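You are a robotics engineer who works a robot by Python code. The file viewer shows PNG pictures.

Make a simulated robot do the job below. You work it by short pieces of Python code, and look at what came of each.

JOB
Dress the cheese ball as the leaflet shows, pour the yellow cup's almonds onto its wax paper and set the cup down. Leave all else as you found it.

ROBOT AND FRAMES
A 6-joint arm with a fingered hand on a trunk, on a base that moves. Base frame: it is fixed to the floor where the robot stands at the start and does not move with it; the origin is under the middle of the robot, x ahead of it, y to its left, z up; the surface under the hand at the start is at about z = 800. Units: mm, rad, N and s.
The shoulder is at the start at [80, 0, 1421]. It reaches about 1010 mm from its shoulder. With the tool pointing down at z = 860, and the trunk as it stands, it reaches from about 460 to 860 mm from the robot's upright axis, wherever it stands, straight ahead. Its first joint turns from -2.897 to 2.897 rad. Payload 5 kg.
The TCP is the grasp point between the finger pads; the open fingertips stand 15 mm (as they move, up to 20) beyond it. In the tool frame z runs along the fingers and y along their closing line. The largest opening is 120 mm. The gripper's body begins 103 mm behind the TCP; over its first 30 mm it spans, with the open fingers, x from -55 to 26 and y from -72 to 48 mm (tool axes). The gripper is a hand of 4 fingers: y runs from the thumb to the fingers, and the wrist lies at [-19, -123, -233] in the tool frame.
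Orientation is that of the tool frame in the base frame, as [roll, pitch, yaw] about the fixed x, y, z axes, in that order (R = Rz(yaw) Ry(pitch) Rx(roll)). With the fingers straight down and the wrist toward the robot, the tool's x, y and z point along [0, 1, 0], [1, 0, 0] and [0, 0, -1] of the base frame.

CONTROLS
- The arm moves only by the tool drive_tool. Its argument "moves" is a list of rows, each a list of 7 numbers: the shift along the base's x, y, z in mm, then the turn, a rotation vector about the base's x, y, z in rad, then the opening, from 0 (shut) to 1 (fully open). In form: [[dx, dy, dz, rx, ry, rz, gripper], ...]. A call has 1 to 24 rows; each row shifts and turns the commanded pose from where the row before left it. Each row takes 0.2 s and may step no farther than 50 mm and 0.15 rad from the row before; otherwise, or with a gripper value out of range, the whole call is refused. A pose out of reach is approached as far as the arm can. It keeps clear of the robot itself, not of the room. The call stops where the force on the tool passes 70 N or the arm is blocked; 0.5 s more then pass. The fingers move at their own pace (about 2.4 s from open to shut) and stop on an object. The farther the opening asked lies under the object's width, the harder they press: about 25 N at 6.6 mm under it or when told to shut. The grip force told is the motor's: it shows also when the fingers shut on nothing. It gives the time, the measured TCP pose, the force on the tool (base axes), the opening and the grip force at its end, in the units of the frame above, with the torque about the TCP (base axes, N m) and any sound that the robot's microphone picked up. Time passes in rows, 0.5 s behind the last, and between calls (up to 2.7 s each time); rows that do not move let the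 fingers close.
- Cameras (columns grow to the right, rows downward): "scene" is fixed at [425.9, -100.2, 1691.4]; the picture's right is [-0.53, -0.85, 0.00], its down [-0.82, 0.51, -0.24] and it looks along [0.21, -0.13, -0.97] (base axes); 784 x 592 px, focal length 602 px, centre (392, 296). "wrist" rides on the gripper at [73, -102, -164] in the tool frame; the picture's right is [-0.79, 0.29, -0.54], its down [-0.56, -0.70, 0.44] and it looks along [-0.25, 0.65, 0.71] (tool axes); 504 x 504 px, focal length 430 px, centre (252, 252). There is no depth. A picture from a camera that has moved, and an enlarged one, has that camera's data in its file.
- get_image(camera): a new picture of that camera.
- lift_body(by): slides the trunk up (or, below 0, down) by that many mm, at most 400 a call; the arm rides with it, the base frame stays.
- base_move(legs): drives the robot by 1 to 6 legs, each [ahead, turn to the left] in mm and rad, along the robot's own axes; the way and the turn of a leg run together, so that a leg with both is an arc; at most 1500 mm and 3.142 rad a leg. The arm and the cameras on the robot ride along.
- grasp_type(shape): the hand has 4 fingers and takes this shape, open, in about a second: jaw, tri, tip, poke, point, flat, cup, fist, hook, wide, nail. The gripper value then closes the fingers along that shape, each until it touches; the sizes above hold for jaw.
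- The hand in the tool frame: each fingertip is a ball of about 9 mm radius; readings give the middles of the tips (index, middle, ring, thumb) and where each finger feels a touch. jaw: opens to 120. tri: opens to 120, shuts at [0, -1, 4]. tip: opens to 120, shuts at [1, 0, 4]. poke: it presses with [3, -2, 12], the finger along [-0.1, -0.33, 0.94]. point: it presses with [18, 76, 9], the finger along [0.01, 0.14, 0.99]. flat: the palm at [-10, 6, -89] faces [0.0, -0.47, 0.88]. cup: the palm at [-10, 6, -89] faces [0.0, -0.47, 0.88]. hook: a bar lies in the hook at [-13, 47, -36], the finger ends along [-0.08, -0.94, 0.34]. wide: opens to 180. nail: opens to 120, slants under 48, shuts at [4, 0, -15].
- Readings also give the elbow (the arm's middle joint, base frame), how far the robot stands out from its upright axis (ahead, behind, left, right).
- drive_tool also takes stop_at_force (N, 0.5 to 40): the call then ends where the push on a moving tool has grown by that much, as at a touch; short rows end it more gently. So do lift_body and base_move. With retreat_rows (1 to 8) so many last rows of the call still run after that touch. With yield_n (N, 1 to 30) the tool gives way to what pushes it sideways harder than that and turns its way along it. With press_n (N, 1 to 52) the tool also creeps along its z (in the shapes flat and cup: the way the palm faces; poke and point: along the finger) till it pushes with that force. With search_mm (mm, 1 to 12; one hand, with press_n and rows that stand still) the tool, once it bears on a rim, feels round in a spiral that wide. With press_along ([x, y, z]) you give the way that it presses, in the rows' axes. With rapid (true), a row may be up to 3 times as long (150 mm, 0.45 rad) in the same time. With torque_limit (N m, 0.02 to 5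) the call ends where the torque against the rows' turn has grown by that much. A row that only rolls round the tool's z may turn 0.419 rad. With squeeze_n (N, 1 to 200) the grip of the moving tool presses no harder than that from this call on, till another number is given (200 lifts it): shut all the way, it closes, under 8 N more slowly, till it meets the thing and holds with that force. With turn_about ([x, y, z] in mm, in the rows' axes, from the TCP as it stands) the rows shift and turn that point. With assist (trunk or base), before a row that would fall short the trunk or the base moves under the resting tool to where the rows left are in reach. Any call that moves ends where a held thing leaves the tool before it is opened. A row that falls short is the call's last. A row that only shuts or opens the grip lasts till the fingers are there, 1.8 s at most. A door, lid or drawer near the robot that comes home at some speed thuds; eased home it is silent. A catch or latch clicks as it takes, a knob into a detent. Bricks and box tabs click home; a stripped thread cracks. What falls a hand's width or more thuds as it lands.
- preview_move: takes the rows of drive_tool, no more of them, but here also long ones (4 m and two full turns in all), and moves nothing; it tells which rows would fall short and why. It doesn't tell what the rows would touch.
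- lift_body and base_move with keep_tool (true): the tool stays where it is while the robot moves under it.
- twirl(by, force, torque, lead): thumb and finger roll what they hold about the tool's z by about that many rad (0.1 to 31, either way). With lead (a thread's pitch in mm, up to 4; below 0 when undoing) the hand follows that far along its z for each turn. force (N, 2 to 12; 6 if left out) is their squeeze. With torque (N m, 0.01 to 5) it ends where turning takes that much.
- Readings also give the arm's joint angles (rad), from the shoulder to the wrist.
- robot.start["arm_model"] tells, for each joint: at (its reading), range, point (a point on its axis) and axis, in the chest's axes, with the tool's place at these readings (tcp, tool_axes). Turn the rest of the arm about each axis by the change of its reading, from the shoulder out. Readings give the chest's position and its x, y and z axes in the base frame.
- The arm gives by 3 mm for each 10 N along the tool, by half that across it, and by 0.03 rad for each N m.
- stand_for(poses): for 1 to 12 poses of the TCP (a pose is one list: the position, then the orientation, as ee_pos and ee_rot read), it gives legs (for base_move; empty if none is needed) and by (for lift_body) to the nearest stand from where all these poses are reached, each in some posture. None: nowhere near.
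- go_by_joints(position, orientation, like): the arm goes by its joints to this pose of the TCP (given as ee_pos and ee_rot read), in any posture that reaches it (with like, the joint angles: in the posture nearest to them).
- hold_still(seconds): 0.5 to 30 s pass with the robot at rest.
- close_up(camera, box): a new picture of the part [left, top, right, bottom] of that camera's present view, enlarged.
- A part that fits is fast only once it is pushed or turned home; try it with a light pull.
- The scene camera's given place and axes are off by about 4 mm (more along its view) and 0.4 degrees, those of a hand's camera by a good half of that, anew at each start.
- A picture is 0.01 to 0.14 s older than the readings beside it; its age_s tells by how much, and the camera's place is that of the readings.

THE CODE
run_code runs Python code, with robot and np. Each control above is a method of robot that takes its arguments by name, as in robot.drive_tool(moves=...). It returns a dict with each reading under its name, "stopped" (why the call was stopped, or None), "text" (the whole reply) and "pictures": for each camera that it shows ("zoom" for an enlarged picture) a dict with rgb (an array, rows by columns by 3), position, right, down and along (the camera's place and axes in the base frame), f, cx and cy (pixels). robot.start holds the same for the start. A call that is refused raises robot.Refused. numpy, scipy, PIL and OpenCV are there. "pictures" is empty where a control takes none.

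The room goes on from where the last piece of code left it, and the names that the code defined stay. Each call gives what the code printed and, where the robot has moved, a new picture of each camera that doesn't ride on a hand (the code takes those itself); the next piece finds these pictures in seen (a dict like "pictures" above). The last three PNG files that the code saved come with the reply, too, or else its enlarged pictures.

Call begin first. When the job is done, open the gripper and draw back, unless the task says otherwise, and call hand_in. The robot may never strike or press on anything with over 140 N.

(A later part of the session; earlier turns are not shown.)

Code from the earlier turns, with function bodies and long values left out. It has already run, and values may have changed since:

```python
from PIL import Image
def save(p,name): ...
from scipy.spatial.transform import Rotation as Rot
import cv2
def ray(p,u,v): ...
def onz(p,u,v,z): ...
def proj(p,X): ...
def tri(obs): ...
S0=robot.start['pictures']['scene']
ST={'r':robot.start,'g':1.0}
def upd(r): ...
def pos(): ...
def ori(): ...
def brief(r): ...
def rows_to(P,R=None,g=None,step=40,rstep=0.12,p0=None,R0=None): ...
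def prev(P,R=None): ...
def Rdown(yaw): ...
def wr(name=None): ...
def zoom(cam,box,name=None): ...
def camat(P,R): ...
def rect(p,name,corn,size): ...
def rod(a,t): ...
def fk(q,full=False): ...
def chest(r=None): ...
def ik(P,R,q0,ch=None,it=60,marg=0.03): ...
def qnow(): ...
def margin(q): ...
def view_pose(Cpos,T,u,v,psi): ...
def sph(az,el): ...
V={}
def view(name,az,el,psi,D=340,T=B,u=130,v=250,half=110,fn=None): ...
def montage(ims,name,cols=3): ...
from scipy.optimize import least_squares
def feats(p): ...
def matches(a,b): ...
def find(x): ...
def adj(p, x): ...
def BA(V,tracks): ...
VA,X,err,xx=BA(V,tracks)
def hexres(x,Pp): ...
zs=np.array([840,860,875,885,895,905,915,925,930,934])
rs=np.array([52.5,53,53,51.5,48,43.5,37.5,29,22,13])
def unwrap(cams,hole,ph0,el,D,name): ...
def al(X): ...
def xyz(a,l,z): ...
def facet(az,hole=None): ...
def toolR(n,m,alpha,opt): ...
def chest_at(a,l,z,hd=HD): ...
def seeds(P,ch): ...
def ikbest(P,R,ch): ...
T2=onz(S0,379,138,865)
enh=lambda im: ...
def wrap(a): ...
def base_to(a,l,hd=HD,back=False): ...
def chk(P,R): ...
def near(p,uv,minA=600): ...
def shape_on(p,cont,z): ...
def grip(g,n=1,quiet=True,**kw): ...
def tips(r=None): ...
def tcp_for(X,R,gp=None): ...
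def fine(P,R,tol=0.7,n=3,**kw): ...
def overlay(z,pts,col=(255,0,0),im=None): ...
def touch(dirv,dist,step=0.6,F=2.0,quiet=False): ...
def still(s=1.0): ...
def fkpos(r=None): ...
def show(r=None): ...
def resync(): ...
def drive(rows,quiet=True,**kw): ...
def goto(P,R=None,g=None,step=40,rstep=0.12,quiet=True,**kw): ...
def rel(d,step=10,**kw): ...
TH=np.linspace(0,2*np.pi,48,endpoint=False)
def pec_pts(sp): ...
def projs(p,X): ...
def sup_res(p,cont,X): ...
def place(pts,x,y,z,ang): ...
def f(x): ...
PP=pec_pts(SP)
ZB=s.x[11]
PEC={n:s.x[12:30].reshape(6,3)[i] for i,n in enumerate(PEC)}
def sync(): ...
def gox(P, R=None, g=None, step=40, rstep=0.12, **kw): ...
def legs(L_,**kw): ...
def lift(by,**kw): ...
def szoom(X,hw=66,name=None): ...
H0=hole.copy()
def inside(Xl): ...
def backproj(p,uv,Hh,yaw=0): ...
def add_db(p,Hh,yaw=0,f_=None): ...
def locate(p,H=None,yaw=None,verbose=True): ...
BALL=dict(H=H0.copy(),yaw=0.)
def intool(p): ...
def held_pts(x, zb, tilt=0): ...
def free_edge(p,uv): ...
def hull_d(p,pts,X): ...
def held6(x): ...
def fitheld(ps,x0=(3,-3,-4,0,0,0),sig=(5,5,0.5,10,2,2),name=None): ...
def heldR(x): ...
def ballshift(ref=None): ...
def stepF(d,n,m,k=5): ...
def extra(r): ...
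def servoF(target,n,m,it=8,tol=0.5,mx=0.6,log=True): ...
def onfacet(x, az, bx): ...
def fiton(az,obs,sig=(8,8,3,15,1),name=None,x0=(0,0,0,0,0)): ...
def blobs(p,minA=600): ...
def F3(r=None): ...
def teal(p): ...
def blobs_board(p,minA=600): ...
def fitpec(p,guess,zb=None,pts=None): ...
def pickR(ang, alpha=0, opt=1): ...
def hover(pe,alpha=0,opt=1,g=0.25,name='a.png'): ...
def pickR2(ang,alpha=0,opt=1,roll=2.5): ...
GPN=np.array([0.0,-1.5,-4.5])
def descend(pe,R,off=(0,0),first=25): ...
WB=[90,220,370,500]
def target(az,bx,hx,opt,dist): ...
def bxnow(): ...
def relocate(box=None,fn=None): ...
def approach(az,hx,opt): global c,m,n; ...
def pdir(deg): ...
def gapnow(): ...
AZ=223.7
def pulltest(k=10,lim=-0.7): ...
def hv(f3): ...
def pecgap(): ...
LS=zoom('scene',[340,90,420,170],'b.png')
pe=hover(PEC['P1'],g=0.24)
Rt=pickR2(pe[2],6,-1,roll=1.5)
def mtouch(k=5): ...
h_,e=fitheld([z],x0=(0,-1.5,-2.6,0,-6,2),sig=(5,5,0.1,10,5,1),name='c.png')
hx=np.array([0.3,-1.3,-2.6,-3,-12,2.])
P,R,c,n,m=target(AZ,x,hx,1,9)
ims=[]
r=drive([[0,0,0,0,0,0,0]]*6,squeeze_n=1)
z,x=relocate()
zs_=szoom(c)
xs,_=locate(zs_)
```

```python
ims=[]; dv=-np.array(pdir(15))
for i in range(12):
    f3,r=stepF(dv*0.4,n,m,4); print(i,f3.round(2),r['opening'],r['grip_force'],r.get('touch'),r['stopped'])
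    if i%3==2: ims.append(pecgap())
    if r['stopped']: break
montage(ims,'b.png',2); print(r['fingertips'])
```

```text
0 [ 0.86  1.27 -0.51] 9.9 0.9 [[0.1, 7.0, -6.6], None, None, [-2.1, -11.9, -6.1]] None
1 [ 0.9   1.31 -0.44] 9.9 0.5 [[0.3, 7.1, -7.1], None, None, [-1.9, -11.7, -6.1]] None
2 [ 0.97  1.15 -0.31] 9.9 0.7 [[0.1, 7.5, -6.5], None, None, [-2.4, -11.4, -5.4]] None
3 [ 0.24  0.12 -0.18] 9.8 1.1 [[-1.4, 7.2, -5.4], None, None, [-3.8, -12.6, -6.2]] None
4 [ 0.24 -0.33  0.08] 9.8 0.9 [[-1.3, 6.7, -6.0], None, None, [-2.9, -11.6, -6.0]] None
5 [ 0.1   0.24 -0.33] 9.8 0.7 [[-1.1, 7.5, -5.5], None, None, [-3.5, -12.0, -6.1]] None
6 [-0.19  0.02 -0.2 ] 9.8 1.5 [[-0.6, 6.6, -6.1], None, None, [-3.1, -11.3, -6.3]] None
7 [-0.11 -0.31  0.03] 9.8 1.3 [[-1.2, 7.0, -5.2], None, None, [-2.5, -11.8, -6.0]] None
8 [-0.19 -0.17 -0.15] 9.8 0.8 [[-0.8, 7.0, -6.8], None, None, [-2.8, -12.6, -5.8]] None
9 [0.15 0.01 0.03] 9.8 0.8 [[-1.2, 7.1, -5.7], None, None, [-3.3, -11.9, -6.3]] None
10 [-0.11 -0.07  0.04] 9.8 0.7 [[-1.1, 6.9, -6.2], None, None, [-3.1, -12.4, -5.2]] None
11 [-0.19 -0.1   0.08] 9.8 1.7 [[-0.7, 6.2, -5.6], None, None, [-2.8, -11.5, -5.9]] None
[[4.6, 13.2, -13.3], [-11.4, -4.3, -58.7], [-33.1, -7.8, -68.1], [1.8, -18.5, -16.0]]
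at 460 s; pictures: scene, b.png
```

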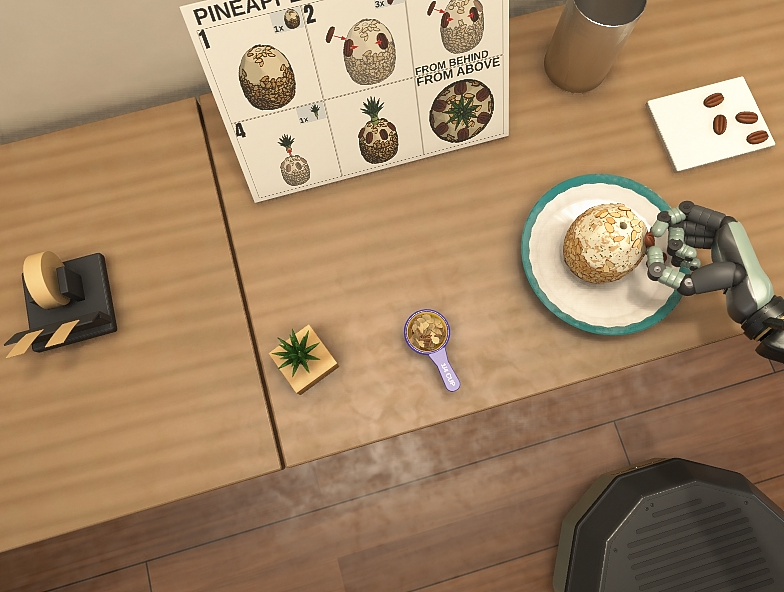

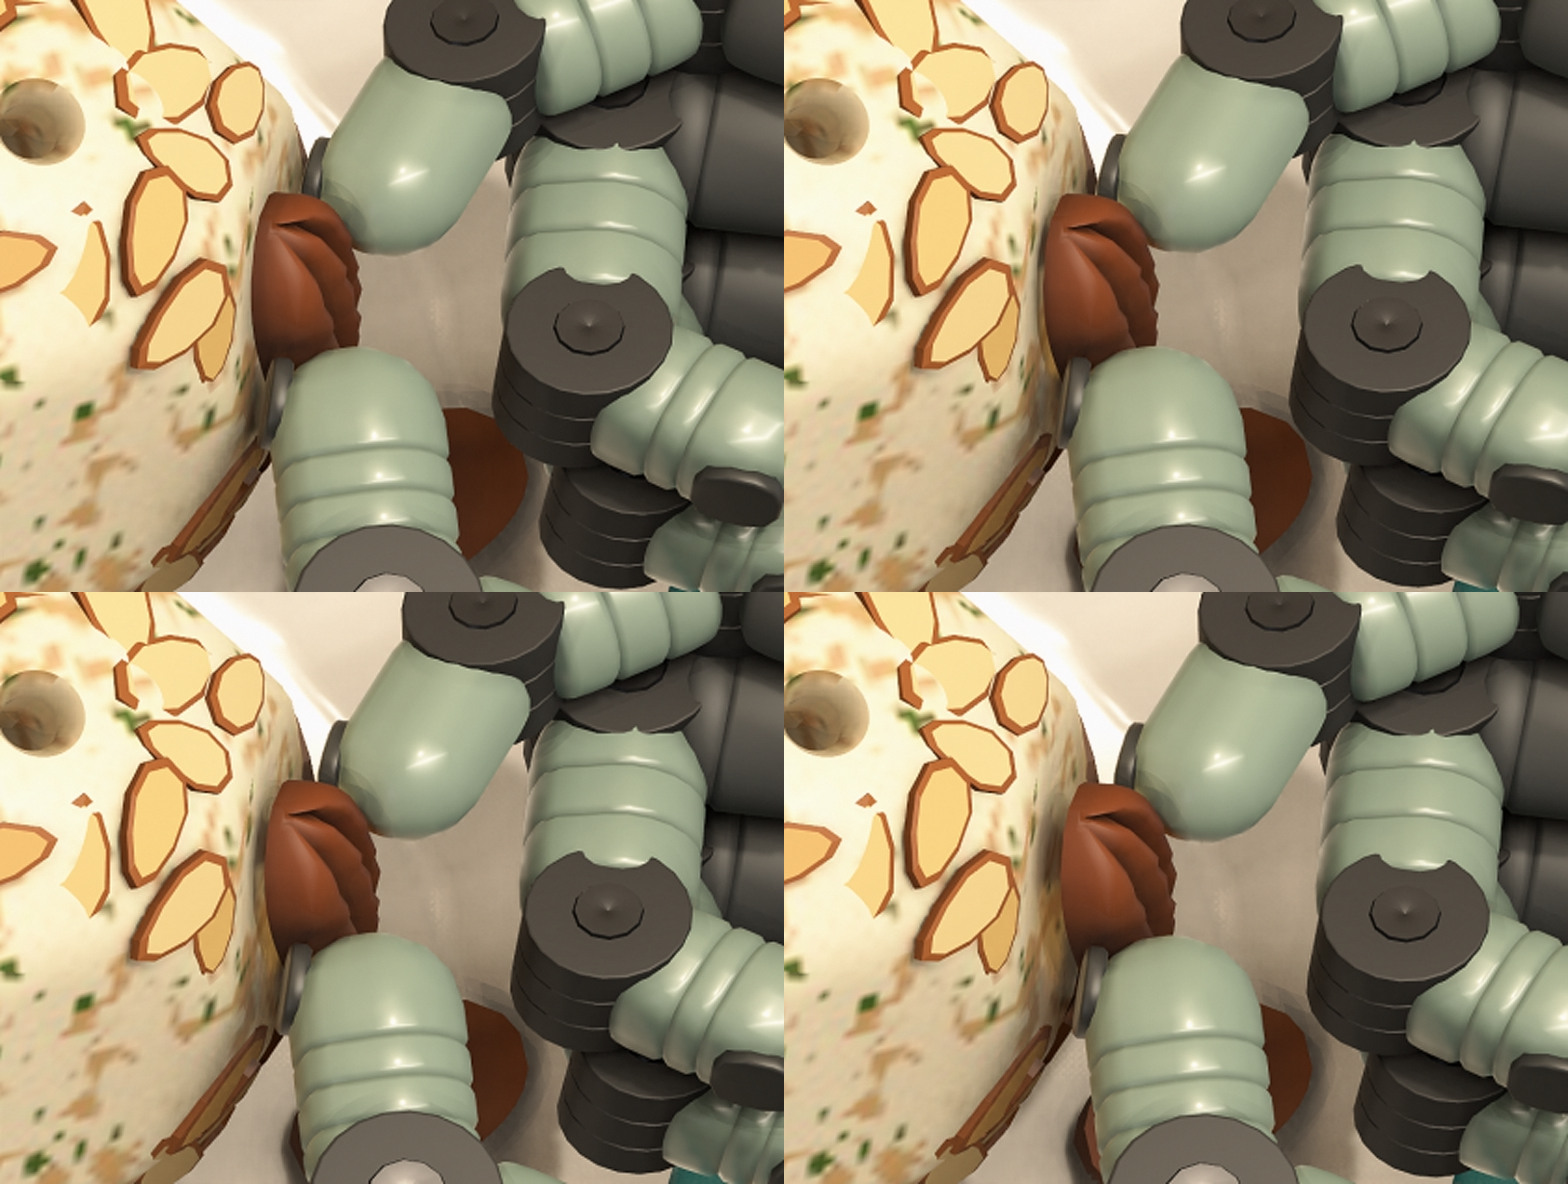

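```python
r=drive([[0,0,0,0,0,0,0]]*5,squeeze_n=14); r=still(1)
z,x=relocate(); zs_=szoom(c); xs,_=locate(zs_); fo,e=fiton(AZ,[(z,x),(zs_,xs)],sig=(8,8,8,15,5),name='a.png'); print(fo,e)
t=np.cross(n,m); r=rel(m*(1.0-fo[0])-t*fo[1],step=1.5)
r=touch(-n,8,step=0.4,F=1.8,quiet=True)
for Fp,deg in ((4,30),(7,30),(10,28)):
    r=drive([[0,0,0,0,0,0,0]]*10,press_n=Fp,press_along=pdir(deg)); f3=F3()
    print(Fp,f3,hv(f3),r['opening'],r['touch'],ballshift()[0][:2],extra(r),r['ee_pos'])
r=still(2); print(F3(),extra(r))
r=drive([[0,0,0,0,0,0,0]]*8,press_n=3,press_along=pdir(30)); print(F3()); ims=[pecgap()]
r=drive([[0,0,0,0,0,0,0]]*6,squeeze_n=1.5); print(F3()); show(); ims.append(pecgap())
z,x=relocate(); zs_=szoom(c); xs,_=locate(zs_); print(fiton(AZ,[(z,x),(zs_,xs)],name='a.png'))
montage(ims,'b.png',2)
```

```text
locate [ 506.206 -516.452  934.056   -1.614] inliers 744 of 1686 med 0.21
locate [ 505.704 -508.759  942.212   -1.298] inliers 1330 of 5394 med 0.18
[-1.   0.1  3.1  0.6  0.6] 0.18
clock:465.6 | ee_pos:[480.8, -541.4, 903.4] | ee_rot:[-3.061, -1.255, 0.602] | ft_force:[-0.3, -0.3, 0.6] | moment:[0.0, -0.01, 0.0] | opening:7.7 | grip_force:13.3 | joint angles:[-0.145, 0.024, 0.0, 1.321, 1.276, -0.148, 0.087] | elbow:[-92.1, -546.8, 1073.8] | STOP: stopped in row 10: the force on the tool changed by as much as was asked; the commanded pose now lies on the row's line, as far along as the tool got
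    touch: [[0.8, 6.2, -5.4], -, -, [-2.2, -12.9, -6.2]] / joints allow a turn about the tool's z of: [0.0, 0.0] / stopped in row 10: the force on the tool changed by as much as was asked; the commanded pose now lies on the row's line, as far along as the tool got
4 [3.03 1.66 0.26] h 1.8 v 3.0 7.8 [[-0.4, 6.2, -6.2], None, None, [-3.0, -13.0, -5.9]] [(-55, -17, 0.76), (-54, -20, 0.66)] [] [481.1, -541.3, 903.0]
7 [5.38 3.72 0.92] h 2.8 v 5.9 8.0 [[0.0, 6.1, -5.9], None, None, [-0.8, -13.0, -6.5]] [(-55, -18, 0.76), (-55, -21, 0.66)] [] [479.7, -540.8, 902.4]
10 [7.62 5.14 1.25] h 4.0 v 8.3 8.2 [[0.2, 6.1, -5.7], None, None, [-0.8, -13.6, -5.6]] [(-57, -19, 0.76), (-56, -22, 0.65)] [] [481.3, -541.9, 901.1]
[7.82 5.28 1.22] []
[3.62 2.33 0.53]
[ 2.05  2.42 -0.09]
[480.3, -540.0, 901.5] F [-0.36, -0.45, 3.12] op 9.1 gf 1.9 (array([  5. ,  12.7, -14. ]), array([  2.6, -19.4, -16. ])) touch [[0.8, 6.3, -6.7], None, None, [-0.8, -12.9, -7.2]] None
locate [ 508.037 -516.402  933.489   -1.657] inliers 770 of 1781 med 0.2
locate [ 506.694 -508.421  942.029   -1.299] inliers 1339 of 5251 med 0.17
(array([ 0.5, -0.4,  0.3,  1.9, -1.1]), np.float64(0.12))
at 478 s; pictures: scene, a.png, b.png
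```

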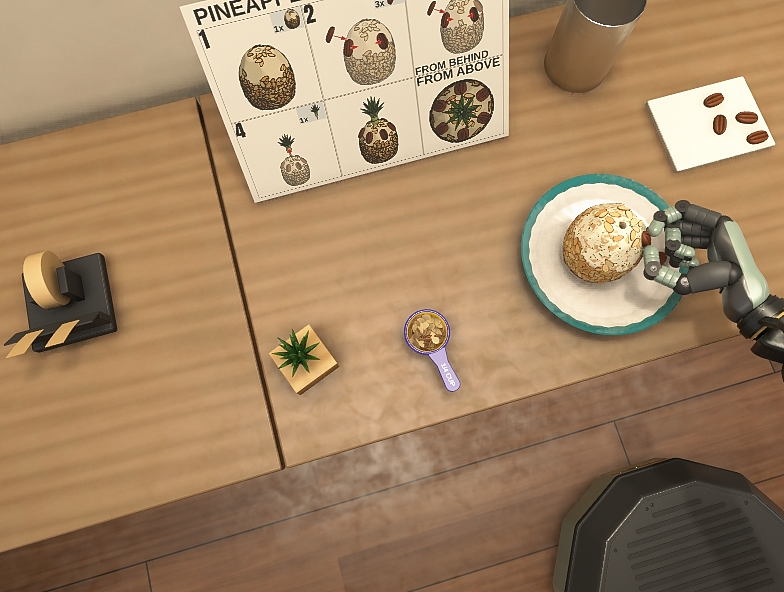

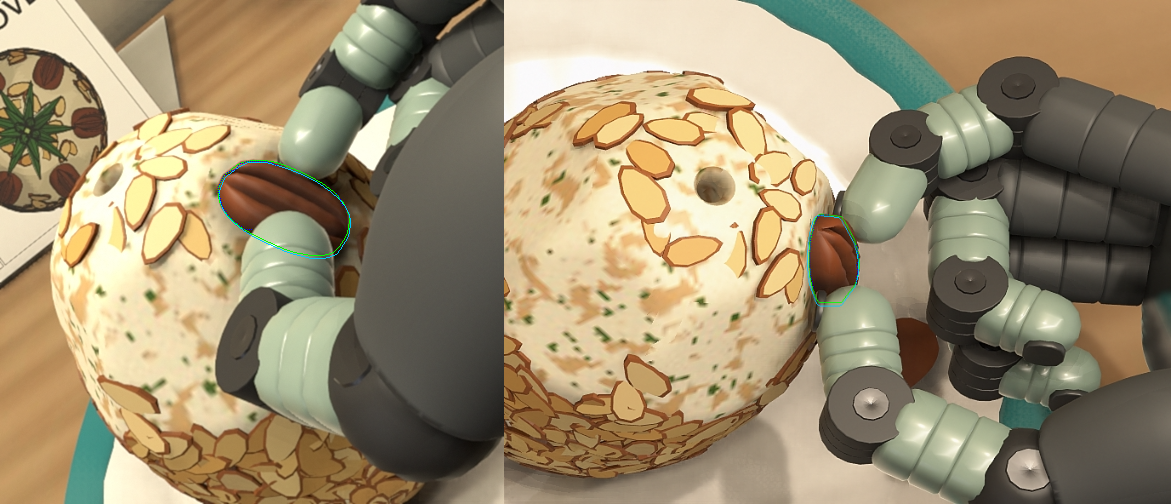

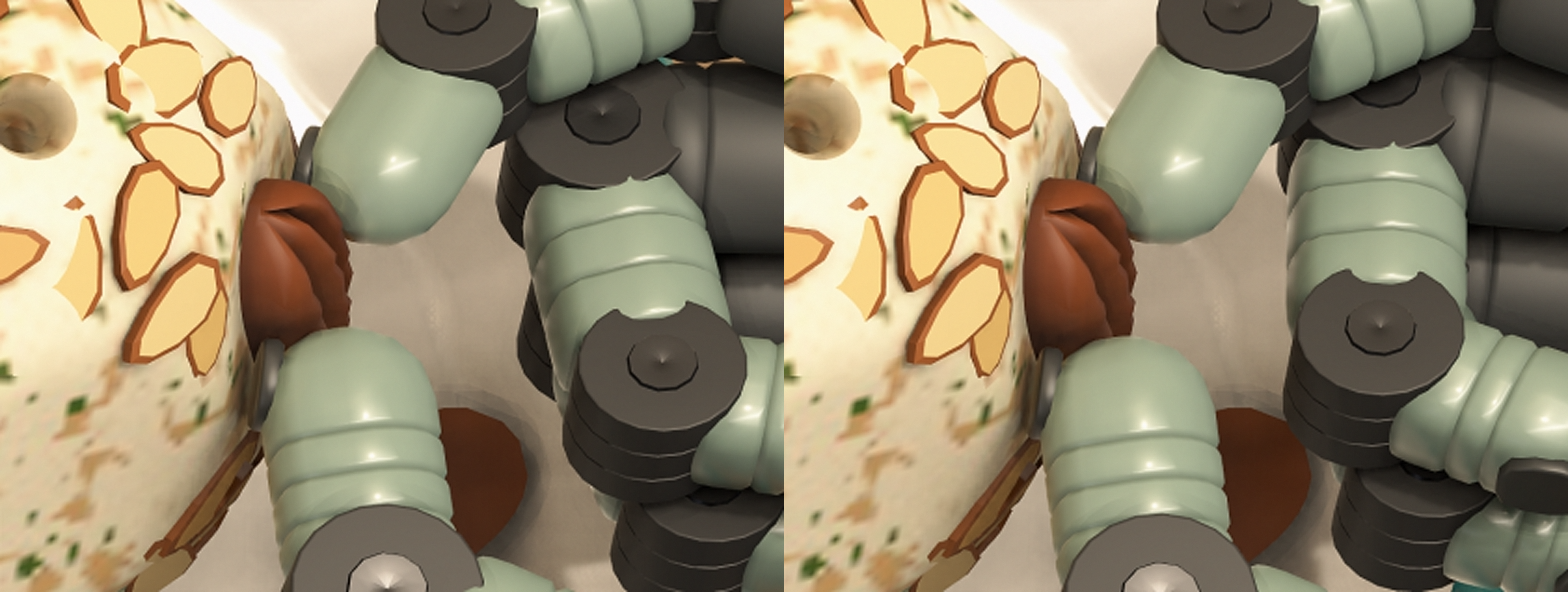

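```python
r=drive([[0,0,0,0,0,0,0.17]]*3); print(F3(),extra(r)); show()
ims=[pecgap()]; r=still(1); ims.append(pecgap()); montage(ims,'b.png',2); z=zoom('wrist',WB,'a.png')
```

```text
[ 0.61  0.27 -0.04] []
[480.4, -539.6, 901.1] F [-0.26, -0.29, 0.54] op 22.1 gf 0.0 (array([  4.3,  18.9, -15.1]), array([  2.3, -21.1, -17.8])) touch None None
at 480 s; pictures: scene, b.png, a.png
```

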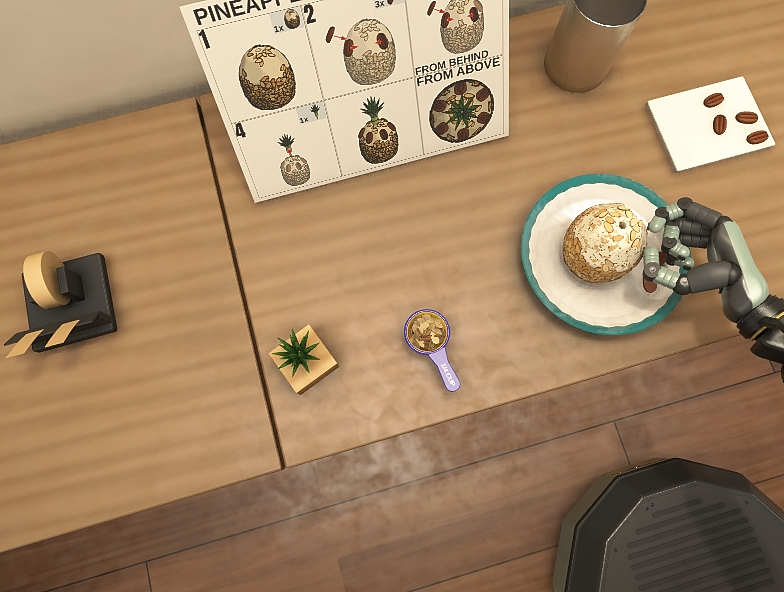

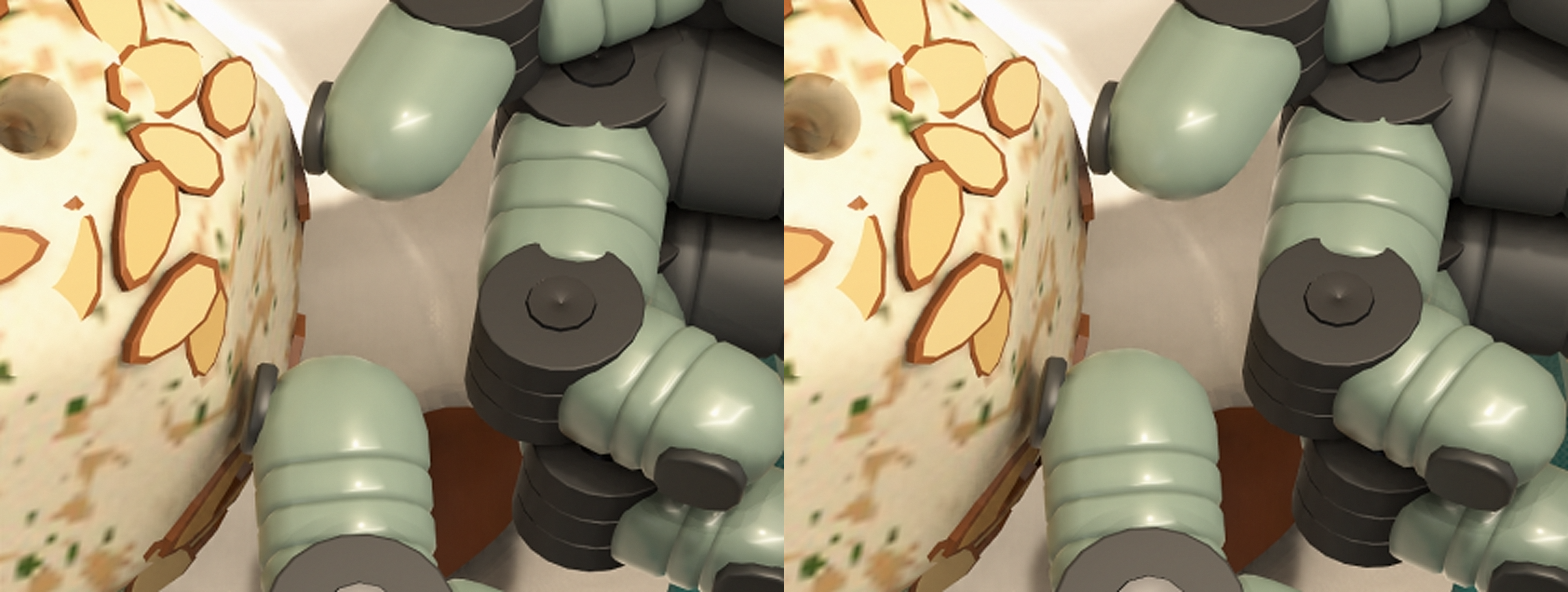

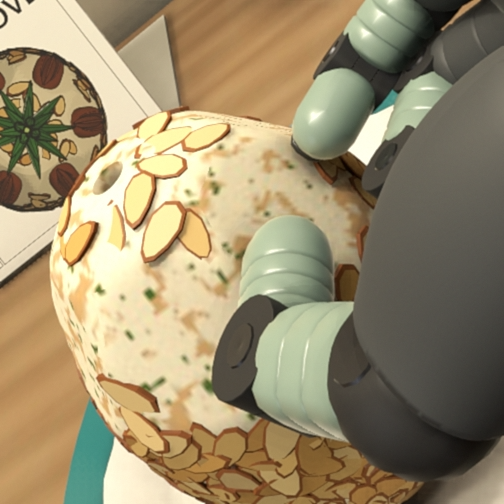

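```python
r=drive([[0,0,0,0,0,0,0.17]],squeeze_n=10)
r=rel(n*40,step=10); r=rel([0,0,90]); 
zpl=zoom('scene',[490,166,724,343],'c.png')
# leaflet plane from the scene picture and earlier wrist picture
Lc=[onz(S0,255,203,800),onz(S0,509,136,800)]; print([al(x) for x in Lc])
P,R=view_pose(T2+430*sph(185,25),T2,150,220,-0.5); print(P,al(P),chk(P,R))
r=goto([450,-520,1050],R,step=30); r=goto(P,R); r=still(0.5)
w=wr('a.png'); cc=proj(w,T2); LW=zoom('wrist',[cc[0]-55,cc[1]-55,cc[0]+55,cc[1]+55],'b.png')
```

```text
[array([856.479, 133.128, 800.   ]), array([ 860.843, -292.35 ,  800.   ])]
[ 620.391 -410.214  978.821] [ 710.587 -219.602  978.821] (True, 1.18)
at 490 s; pictures: scene, c.png, a.png, b.png
```

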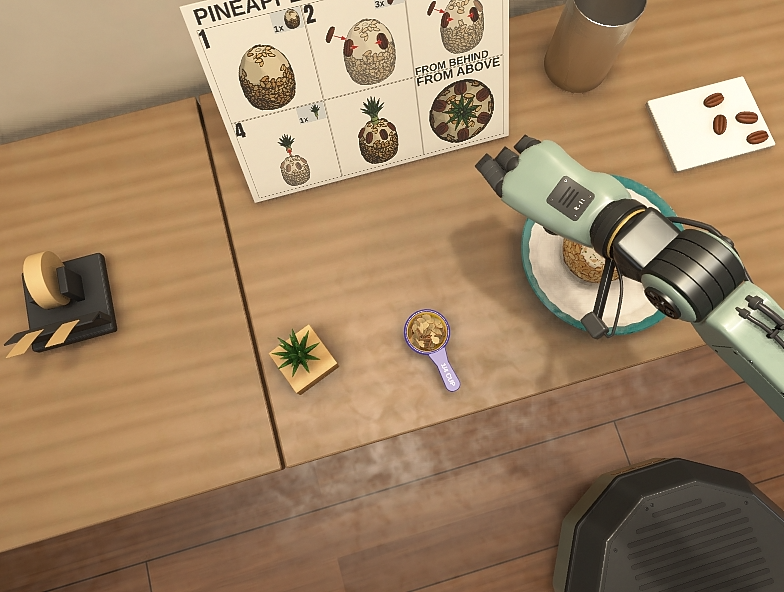

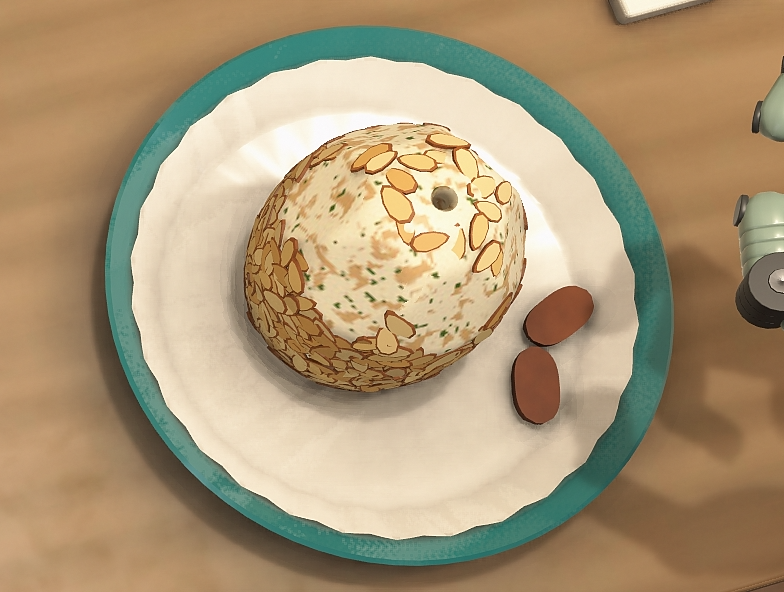

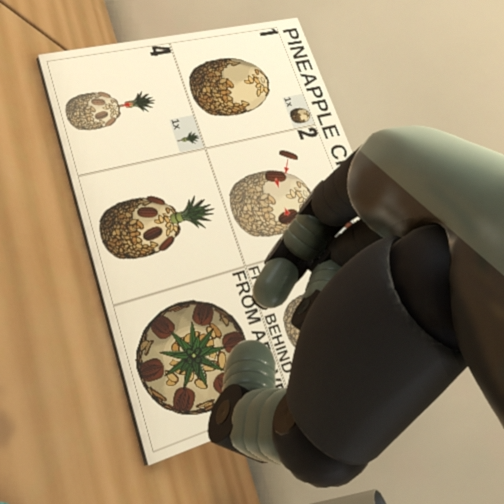

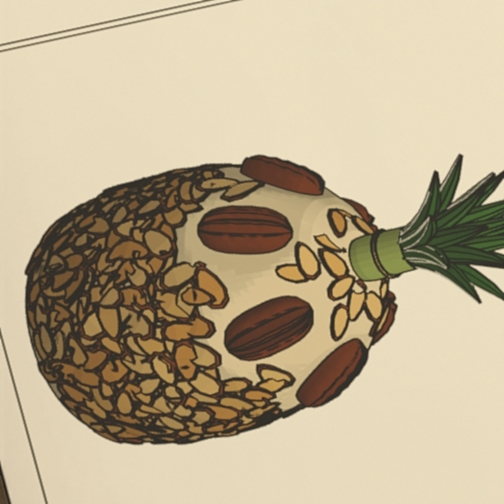

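```python
print('wrist',pos()+ori().apply([-19,-123,-233]))
cor=[('s7',(312,127),(313,266)),('s7',(318,167),(334,277)),('s7',(337,193),(357,270)),('s7',(309,212),(350,297)),('s7',(296,236),(364,311)),('s7',(362,214),(385,264)),('s7',(374,248),(424,265)),('s7',(208,296),(373,381)),('s7',(160,297),(355,412)),('s7',(174,137),(267,358)),('s1',(281,331),(470,325))]
X3=np.array([backproj(VA[k],np.array([uv],float),H0)[0][0] for k,uv,_ in cor]); U2=np.array([u for _,_,u in cor],float)
Xc=X3-[0,0,-35]
A,*_=np.linalg.lstsq(np.c_[Xc,np.ones(len(Xc))],U2,rcond=None); print((np.c_[Xc,np.ones(len(Xc))]@A-U2).round(1).T)
# dense samples
aa,zz=np.meshgrid(np.arange(115,262,0.6),np.arange(848,932,0.5))
Rr=np.interp(zz,zs,rs); da=np.radians((aa-43.7+30)%60-30); Rr=np.minimum(Rr,(34.3-(zz-906)*.5)/.866/np.cos(da))
XS=np.stack([Rr*np.cos(np.radians(aa)),Rr*np.sin(np.radians(aa)),zz-934],-1)
def samp(im,uv): return cv2.remap(im,(uv[...,0]-.5).astype(np.float32),(uv[...,1]-.5).astype(np.float32),cv2.INTER_LINEAR)
def hp(im): g=im[...,1].astype(np.float32); return g
tex=np.zeros(aa.shape,np.float32); bw=np.zeros(aa.shape)
for k,az_ in(('s3',110),('s2',130),('s8',150),('s7',170),('s1',190)):
    uv=projs(VA[k],XS.reshape(-1,3)+H0).reshape(*aa.shape,2); w_=-np.abs(aa-az_)+500; s_=samp(hp(VA[k]['rgb']),uv); mk=(w_>bw)&(uv[...,0]>1); tex[mk]=s_[mk]; bw[mk]=w_[mk]
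mask=((zz<886)|(zz>924)|(np.abs(da)>np.radians(20)))&(bw>0)&(aa<245)&(aa>125)
def nrm(g,s):
    g=np.log(g+10); g=cv2.GaussianBlur(g,(0,0),s)-cv2.GaussianBlur(g,(0,0),6+s); return g/np.sqrt(cv2.GaussianBlur(g*g,(0,0),10)+1e-4)
def camp(x,X):
    X=X-[0,0,-35]; h=np.concatenate([X,np.ones(X.shape[:-1]+(1,))],-1)
    u=h@x[:8].reshape(4,2); u0=x[6:8]; return u0+(u-u0)/(1+X@x[8:11]*1e-3)[...,None]
xc=np.r_[A.ravel(),0,0,0]; G_=hp(LS['rgb'])
for s in(4,2.5,1.5,1):
    Tn=nrm(tex,s)
    f=lambda x:np.r_[(nrm(samp(G_,camp(x,XS)),s)-Tn)[mask][::3],((camp(x,X3)-U2)*0.7).ravel()]
    o=least_squares(f,xc,diff_step=None,x_scale=[.02]*6+[1,1]+[.3]*3,jac=lambda x:np.array([(f(x+e)-f(x-e))/2/e.max() for e in np.diag([.01]*6+[.4,.4]+[.1]*3)]).T,max_nfev=25); xc=o.x; print(s,np.mean(o.fun**2),xc[8:])
im=cv2.resize(LS['rgb'][180:560,200:560],None,fx=2.5,fy=2.5,interpolation=cv2.INTER_CUBIC); im=enh(im)
for az_ in(103.7,163.7,223.7,283.7):
    u=(camp(xc,onfacet(np.zeros(5),az_,np.zeros(4)))-[200,180])*2.5; cv2.polylines(im,[cv2.convexHull(u.astype(np.int32))],True,(0,200,255),1)
Image.fromarray(im).save('a.png')
Image.fromarray(np.vstack([np.clip(tex,0,255),samp(G_,camp(xc,XS))*1.3])[::-1].clip(0,255).astype(np.uint8)).resize((980,1344//2*1)).save('b.png')
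```

```text
wrist [ 410.04  -426.822 1136.834]
[[-1.6 -0.9  0.2  3.9 -0.5  1.  -2.2 -2.7  0.4  1.1  1.5]
 [ 2.4 -0.4  2.3 -1.6 -0.4 -1.8 -0.6  1.5 -0.1 -1.5  0.2]]
4 0.5886480303311951 [ 0.429 -0.096 -0.515]
2.5 0.5161448302410719 [ 0.335 -0.105 -0.506]
1.5 0.5274735673160266 [ 0.287 -0.165 -0.564]
1 0.5805538219866302 [ 0.312 -0.181 -0.594]
at 490 s; pictures: a.png, b.png
```

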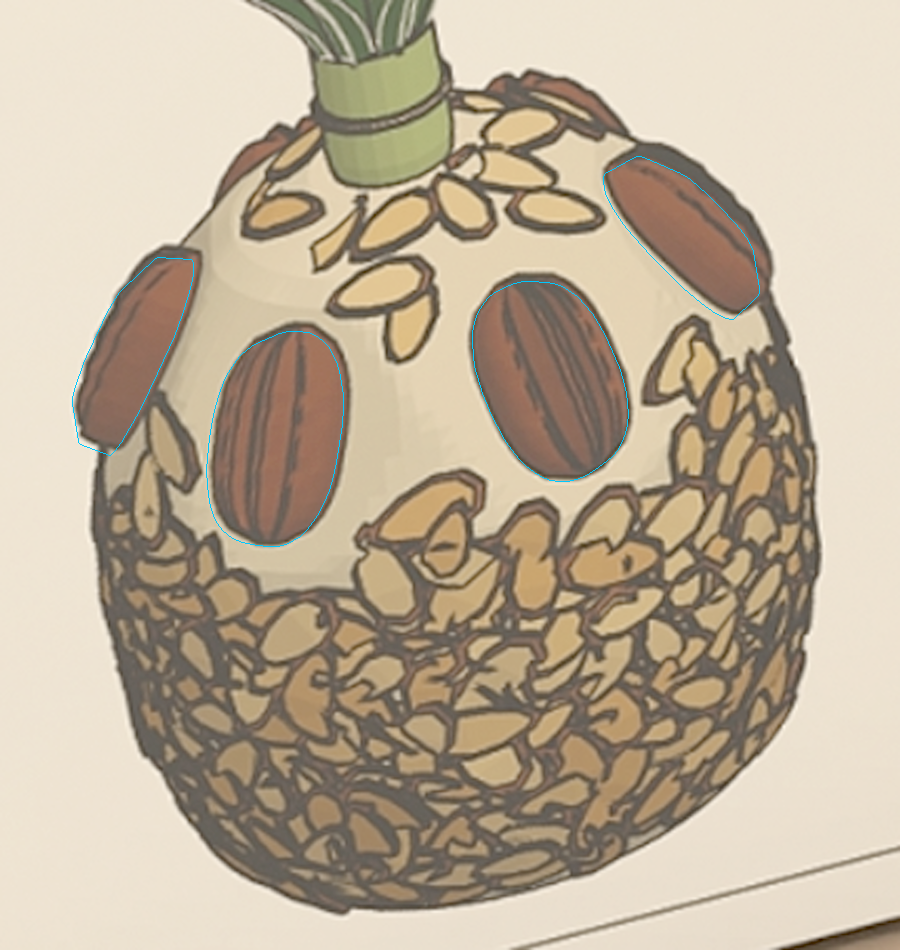

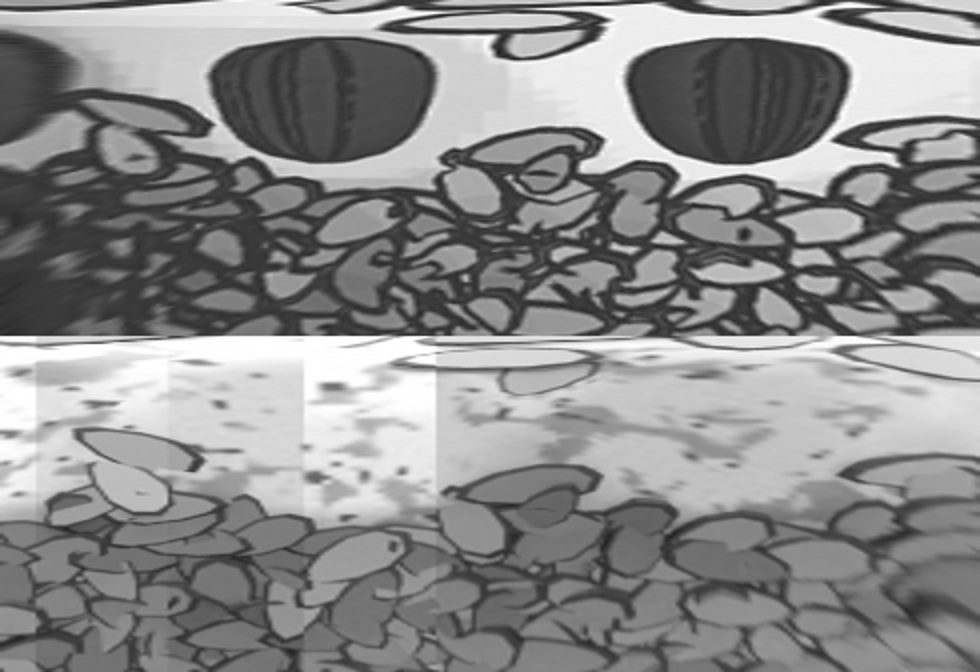

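```python
r=rel([0,0,60]); 
Tp=np.array([480,-545,825.])
for nm,az,el,psi in [('q1',190,70,0),('q2',215,40,-0.7),('q3',150,40,-0.5)]:
    P,R=view_pose(Tp+400*sph(az,el),Tp,130,250,psi); print(P,chk(P,R),P+R.apply([-19,-123,-233]))
    if not chk(P,R)[0]: continue
    r=goto([ST['C'][0],ST['C'][1],max(ST['C'][2],1030)]); r=goto([P[0],P[1],max(P[2],1030)],R); r=goto(P,R); r=still(0.5)
    V[nm]=zoom('wrist',[0,100,300,400],nm+'.png')
```

```text
[ 418.466 -625.004 1016.714] (True, 0.26) [ 359.962 -659.853 1271.943]
[ 403.796 -665.429  988.191] (True, 0.47) [ 259.339 -767.537 1184.367]
[ 328.649 -529.081  979.211] (True, 0.48) [ 170.941 -447.306 1174.71 ]
at 505 s; pictures: scene, q1.png, q2.png, q3.png
```

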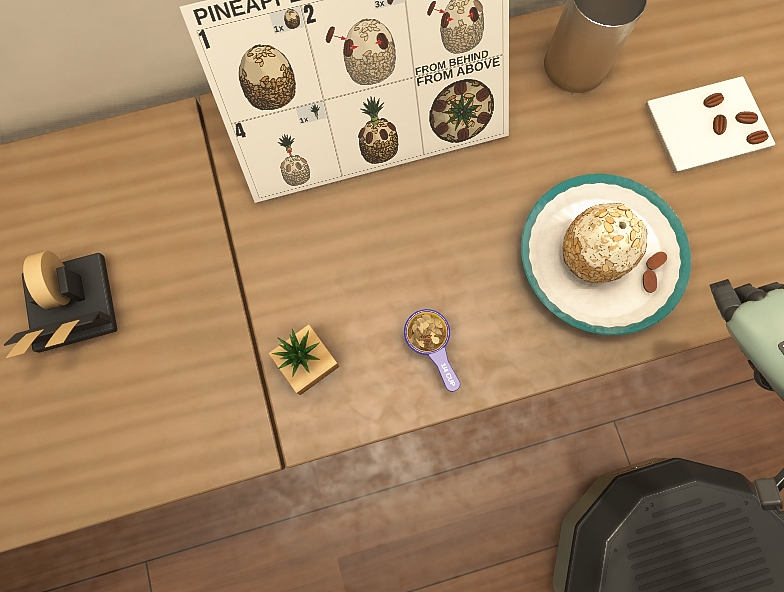

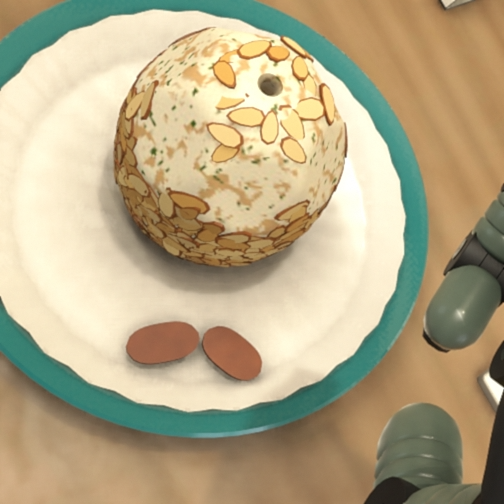

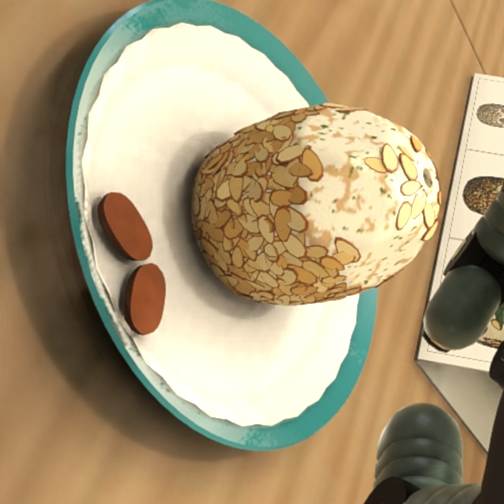

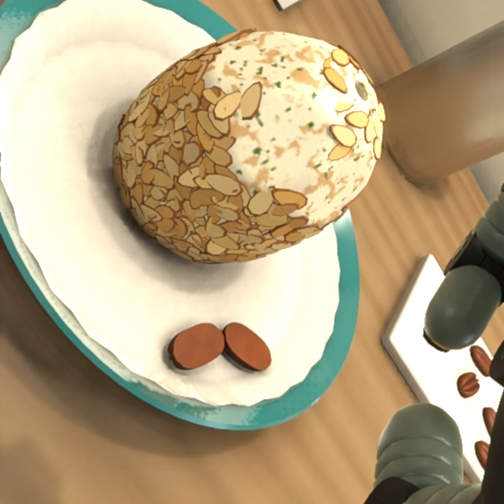

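```python
rim={'q1':[(428,230),(405,130),(415,300),(350,390),(210,437),(60,397),(5,355),(290,8),(0,35)],'q2':[(68,140),(80,70),(85,280),(140,390),(250,451),(340,400),(378,300),(300,70),(220,0)],'q3':[(359,280),(345,370),(240,430),(130,385),(40,290),(0,225),(200,15)]}
def rimres(x):
    out=[]
    for k,L_ in rim.items():
        for u,v in L_: out.append(np.linalg.norm(onz(V[k],u,v,x[2])[:2]-x[:2])-x[3])
    for u,v in cv2.convexHull(max(cv2.findContours(teal(zpl),cv2.RETR_EXTERNAL,cv2.CHAIN_APPROX_NONE)[0],key=cv2.contourArea))[::6,0,:]: out.append(np.linalg.norm(onz(zpl,u,v,x[2])[:2]-x[:2])-x[3])
    return out
o=least_squares(rimres,[498,-523,828,127],loss='soft_l1'); print('rim',o.x,np.std(o.fun)); PL=o.x.copy()
fa,e1=tri([(V['q1'],232,353),(V['q2'],145,299),(V['q3'],247,346),(zpl,559,316)]); fb,e2=tri([(V['q1'],163,343),(V['q2'],125,227),(V['q3'],196,346),(zpl,536,385)])
print(fa,e1,np.linalg.norm(fa[:2]-PL[:2]),fb,e2,np.linalg.norm(fb[:2]-PL[:2]))
ims=[]
for k in('q2','q3','q1'):
    p=V[k]; x,_=locate(p,verbose=False); im=(255*np.clip((p['rgb']/255.-0.1)/0.9,0,1)**1.5).astype(np.uint8)
    for (rr_,zz_,cen,col) in [(45,820,x,(255,0,0)),(40,812,x,(0,0,255)),(80,812,PL,(0,160,0)),(103,825,PL,(255,0,255))]:
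        Q=np.c_[cen[0]+rr_*np.cos(TH),cen[1]+rr_*np.sin(TH),0*TH+zz_]; im=overlay(p,[],im=im)
        for u in projs(p,Q): cv2.circle(im,(int(u[0]),int(u[1])),1,col,-1)
    ims.append(im)
montage(ims,'a.png')
```

```text
rim [ 498.336 -520.316  835.362  126.176] 2.5131015366312766
[ 447.424 -586.239  817.419] [0.9 1.9 1.  0.6] 83.29372795519639 [ 426.918 -557.619  816.941] [1.  1.7 0.7 0.6] 80.57363915202981
at 505 s; pictures: a.png
```

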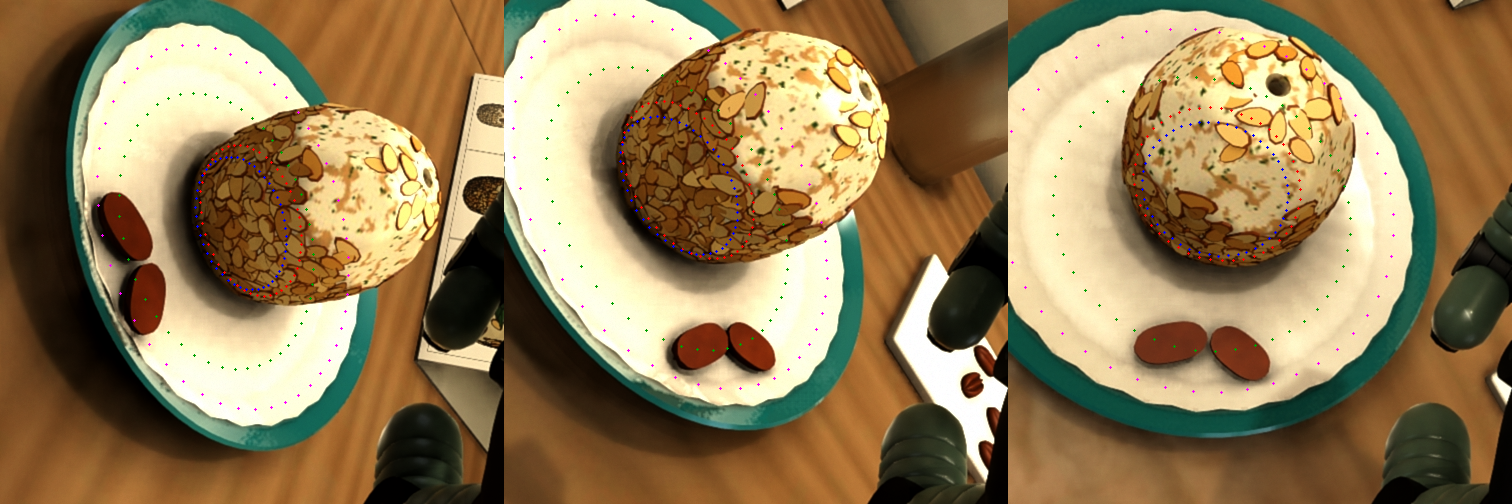

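```python
def caps(op):
    yi=op/2+8.5; yt=-op/2-9.8
    return [((3.5,yi,-15),(3.5,yi+24,-23),10),((3,yt,-16),(3,yt-24,-30),10.5)]
def clear(name,pe,R,off=(0,0),op=24,others=None):
    X=np.array([pe[0],pe[1],ZB])+pickR(pe[2]).apply([off[0],off[1],0]); P=tcp_for(X,R,GPN); out={}
    for k in (others or LEFT):
        if k==name: continue
        Q=R.inv().apply(place(PP,PEC[k][0],PEC[k][1],ZB,PEC[k][2])-P); dm=99
        for a,b,rad in caps(op):
            a=np.array(a);b=np.array(b); tt=np.clip((Q-a)@(b-a)/((b-a)@(b-a)),0,1); dm=min(dm,(np.linalg.norm(Q-a-tt[:,None]*(b-a),axis=1)-rad).min())
        out[k]=round(float(dm),1)
    return out
LEFT=['P2','P3','P4','P5']
for k in LEFT:
    for fl in(0,180):
        pe=PEC[k].copy(); pe[2]-=fl
        print(k,round(pe[2]),clear(k,pe,pickR2(pe[2],6,-1,1.5)),ikbest(tcp_for([pe[0],pe[1],ZB],pickR2(pe[2],6,-1,1.5),GPN),pickR2(pe[2],6,-1,1.5),chest_at(38,-560,1480)))
```

```text
P2 85 {'P3': -0.5, 'P4': 12.5, 'P5': 30.7} None
P2 -95 {'P3': 0.8, 'P4': 9.0, 'P5': 28.1} None
P3 137 {'P2': 22.2, 'P4': 6.4, 'P5': 10.0} None
P3 -43 {'P2': 17.5, 'P4': 3.3, 'P5': 7.9} None
P4 55 {'P2': 24.9, 'P3': 23.9, 'P5': 0.0} [ 0.205  0.447  0.     0.952  0.01  -0.721  0.152]
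P4 -125 {'P2': 28.2, 'P3': 28.6, 'P5': -2.2} None
P5 74 {'P2': 33.1, 'P3': 27.8, 'P4': -3.5} [ 0.303  0.389  0.     1.045  0.368 -0.839 -0.436]
P5 -106 {'P2': 35.8, 'P3': 30.8, 'P4': -2.7} None
at 505 s; pictures: none, as the robot has not moved
```

```python
def seeds(P,ch):
    d=ch[1].T@(P-ch[0]); q1=-np.arctan2(d[1],d[0])
    return [np.array([q1,0.4,0,1.2,q5,q6,q7]) for q5,q6,q7 in [(0,-1.0,0),(1,-1.2,-1.0),(-1,-1.2,1.0),(1,-1.5,1.5),(-1,-1.5,-1.5)]]
def ikbest(P,R,ch,it=80):
    bq=None
    for s in seeds(P,ch):
        q,ok=ik(P,R,s,ch,it=it)
        if ok and q[5]<0 and (bq is None or margin(q)>margin(bq)): bq=q
        if bq is not None and margin(bq)>0.25: break
    return bq
for k in ['P2','P3']:
    pe=PEC[k]; R=pickR2(pe[2],6,-1,1.5)
    for a_,z_ in[(38,1480),(38,1400),(70,1400)]:
        print(k,a_,z_,ikbest(tcp_for([pe[0],pe[1],ZB],R,GPN),R,chest_at(a_,-560,z_)))
P,R,c,n,m=target(AZ,np.r_[532,-490,934,0],hx,1,0)
for a_,z_ in[(-60,1480),(-60,1400),(-20,1400),(38,1400)]: print(a_,z_,ikbest(P,R,chest_at(a_,-560,z_)))
```

```text
P2 38 1480 None
P2 38 1400 [ 0.229  0.619  0.     0.896  0.414 -0.955 -0.527]
P2 70 1400 [ 0.241  0.512  0.     1.082  0.401 -1.033 -0.503]
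P3 38 1480 None
P3 38 1400 None
P3 70 1400 [ 0.31   0.802  0.     0.55   0.692 -1.388 -1.525]
-60 1480 [-0.211  0.08   0.     1.263  1.209 -0.118  0.162]
-60 1400 [-0.211  0.034  0.     1.555  0.376 -0.308  1.009]
-20 1400 [-0.234 -0.062  0.     1.661  0.296 -0.309  1.092]
38 1400 [-0.279 -0.199  0.     1.792  0.159 -0.293  1.234]
at 505 s; pictures: none, as the robot has not moved
```

```python
HS=np.array([(3,45,-25,12),(5,55,-55,14),(0,35,-95,22),(-14,25,-42,14),(-38,20,-47,14),(-35,35,-85,20),(3,-45,-30,13),(0,-50,-60,18),(-5,-50,-100,28),(-15,-10,-130,45),(-17,-60,-170,45),(-19,-123,-233,62),(73,-102,-164,28),(35,-105,-190,15)],float)
HN=['iDIP','iPIP','iMCP','mid','ring','ringMCP','tIP','tMP','tbase','palm','palm2','wrist','cam','boom']
def obst(X):
    a,l,z=al(X); d={}
    d['table']=np.hypot(max(449-a,0),max(z-800,0)) if (a<449 or z>800) else z-800
    def cyl(cx,r_,top): 
        dr=np.linalg.norm(X[:2]-cx[:2])-r_; dz=z-top; return np.hypot(max(dr,0),max(dz,0)) if (dr>0 or dz>0) else max(dr,dz)
    d['plate']=cyl(PL,127,835)
    Hh=BALL['H']; d['ball']=np.linalg.norm(X-np.r_[Hh[:2],np.clip(z,840,882)])-57
    d['tumbler']=cyl(xyz(957,-441,0),50,975)
    d['leaflet']=np.hypot(max((858+(min(z,1100)-800)*0.22)-a,0),np.hypot(max(-295-l,l-135,0),max(z-1100,0)))
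    d['wall']=1065-a
    if CROWN is not None: d['crown']=cyl(CROWN[0],CROWN[1],CROWN[2])
    d['cup']=cyl(np.array([525,-228.]),55,842)
    return d
CROWN=(np.array([595,-56.]),50,915)
def posecheck(P,R,q=None,ch=None,skip=0):
    S=[(nm,P+R.apply(s[:3]),s[3]) for nm,s in list(zip(HN,HS))[skip:]]
    if q is not None:
        cp,cR=ch or chest(); pts=fk(q,True)[2]@cR.T+cp
        for tt in(0,.33,.66): S.append(('forearm',pts[2]+(pts[4]-pts[2])*tt,62))
    best=(999,)
    for nm,X,rad in S:
        for k,v in obst(X).items():
            if v-rad<best[0]: best=(round(float(v-rad)),nm,k)
    return best
def pathcheck(wps,q=None,ch=None,p0=None,R0=None,verbose=True):
    q=qnow() if q is None else q; p=ST['C'] if p0 is None else p0; R=ST['CR'] if R0 is None else R0; allok=True
    for P1,R1 in wps:
        P1=np.array(P1,float); R1=R if R1 is None else R1; rv=(R1*R.inv()).as_rotvec(); N=int(max(np.linalg.norm(P1-p)/25,np.linalg.norm(rv)/0.1))+1
        mm=9; cl=(999,); okk=True; q2=9; mj=0
        for i in range(1,N+1):
            Pi=p+(P1-p)*i/N; Ri=Rot.from_rotvec(rv*i/N)*R; qn,ok=ik(Pi,Ri,q,ch,it=100); mj=max(mj,np.abs(qn-q).max()); q=qn; okk&=ok; mm=min(mm,margin(q)); cl=min(cl,posecheck(Pi,Ri,q,ch)); q2=min(q2,q[1])
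        if verbose: print(' wp',P1.round(),'ok',okk,'margin %.2f minJ2 %.2f jump %.2f'%(mm,q2,mj),cl,q.round(2))
        allok&=okk and cl[0]>0; p,R=P1,R1
    return allok
def run(wps,step=30,rstep=0.1,check=True,**kw):
    if check: assert pathcheck(wps),'path not clear'
    for P1,R1 in wps:
        r=goto(P1,R1,step=step,rstep=rstep,**kw)
        assert not r['stopped'] and 'out of reach' not in r['text'],'stopped'
    return r
run([([470,-700,1020],pickR2(60,6,-1))]); r=legs([[130,0]]); r=lift(-110)
pe=PEC['P3']; R=pickR(pe[2]); Ph=tcp_for([pe[0],pe[1],ZB+40],R,GPN)+R.apply([-22,-8,0])
print(pathcheck([(Ph+[0,0,50],R),(Ph,R),(tcp_for([pe[0],pe[1],ZB],R,GPN),pickR2(pe[2],6,-1,1.5))]))
```

```text
wp [ 470. -700. 1020.] ok True margin 0.49 minJ2 -0.06 jump 0.08 (111, 'iDIP', 'ball') [-0.01  0.35  0.    1.73 -0.08 -1.39  0.28]
base [  60.767 -556.618    0.   ] -15.98552248414997 None
chest z 1369.5 None
 wp [ 586. -837.  897.] ok True margin 0.37 minJ2 0.36 jump 0.12 (107, 'iPIP', 'tumbler') [ 0.32  0.76  0.    1.01  0.64 -1.64 -1.33]
 wp [ 586. -837.  847.] ok True margin 0.40 minJ2 0.76 jump 0.05 (60, 'iDIP', 'table') [ 0.32  0.76  0.    0.86  0.64 -1.52 -1.42]
 wp [ 576. -816.  807.] ok True margin 0.51 minJ2 0.77 jump 0.12 (21, 'iDIP', 'table') [ 0.32  0.8   0.    0.64  0.68 -1.46 -1.47]
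True
at 510 s; pictures: scene
```

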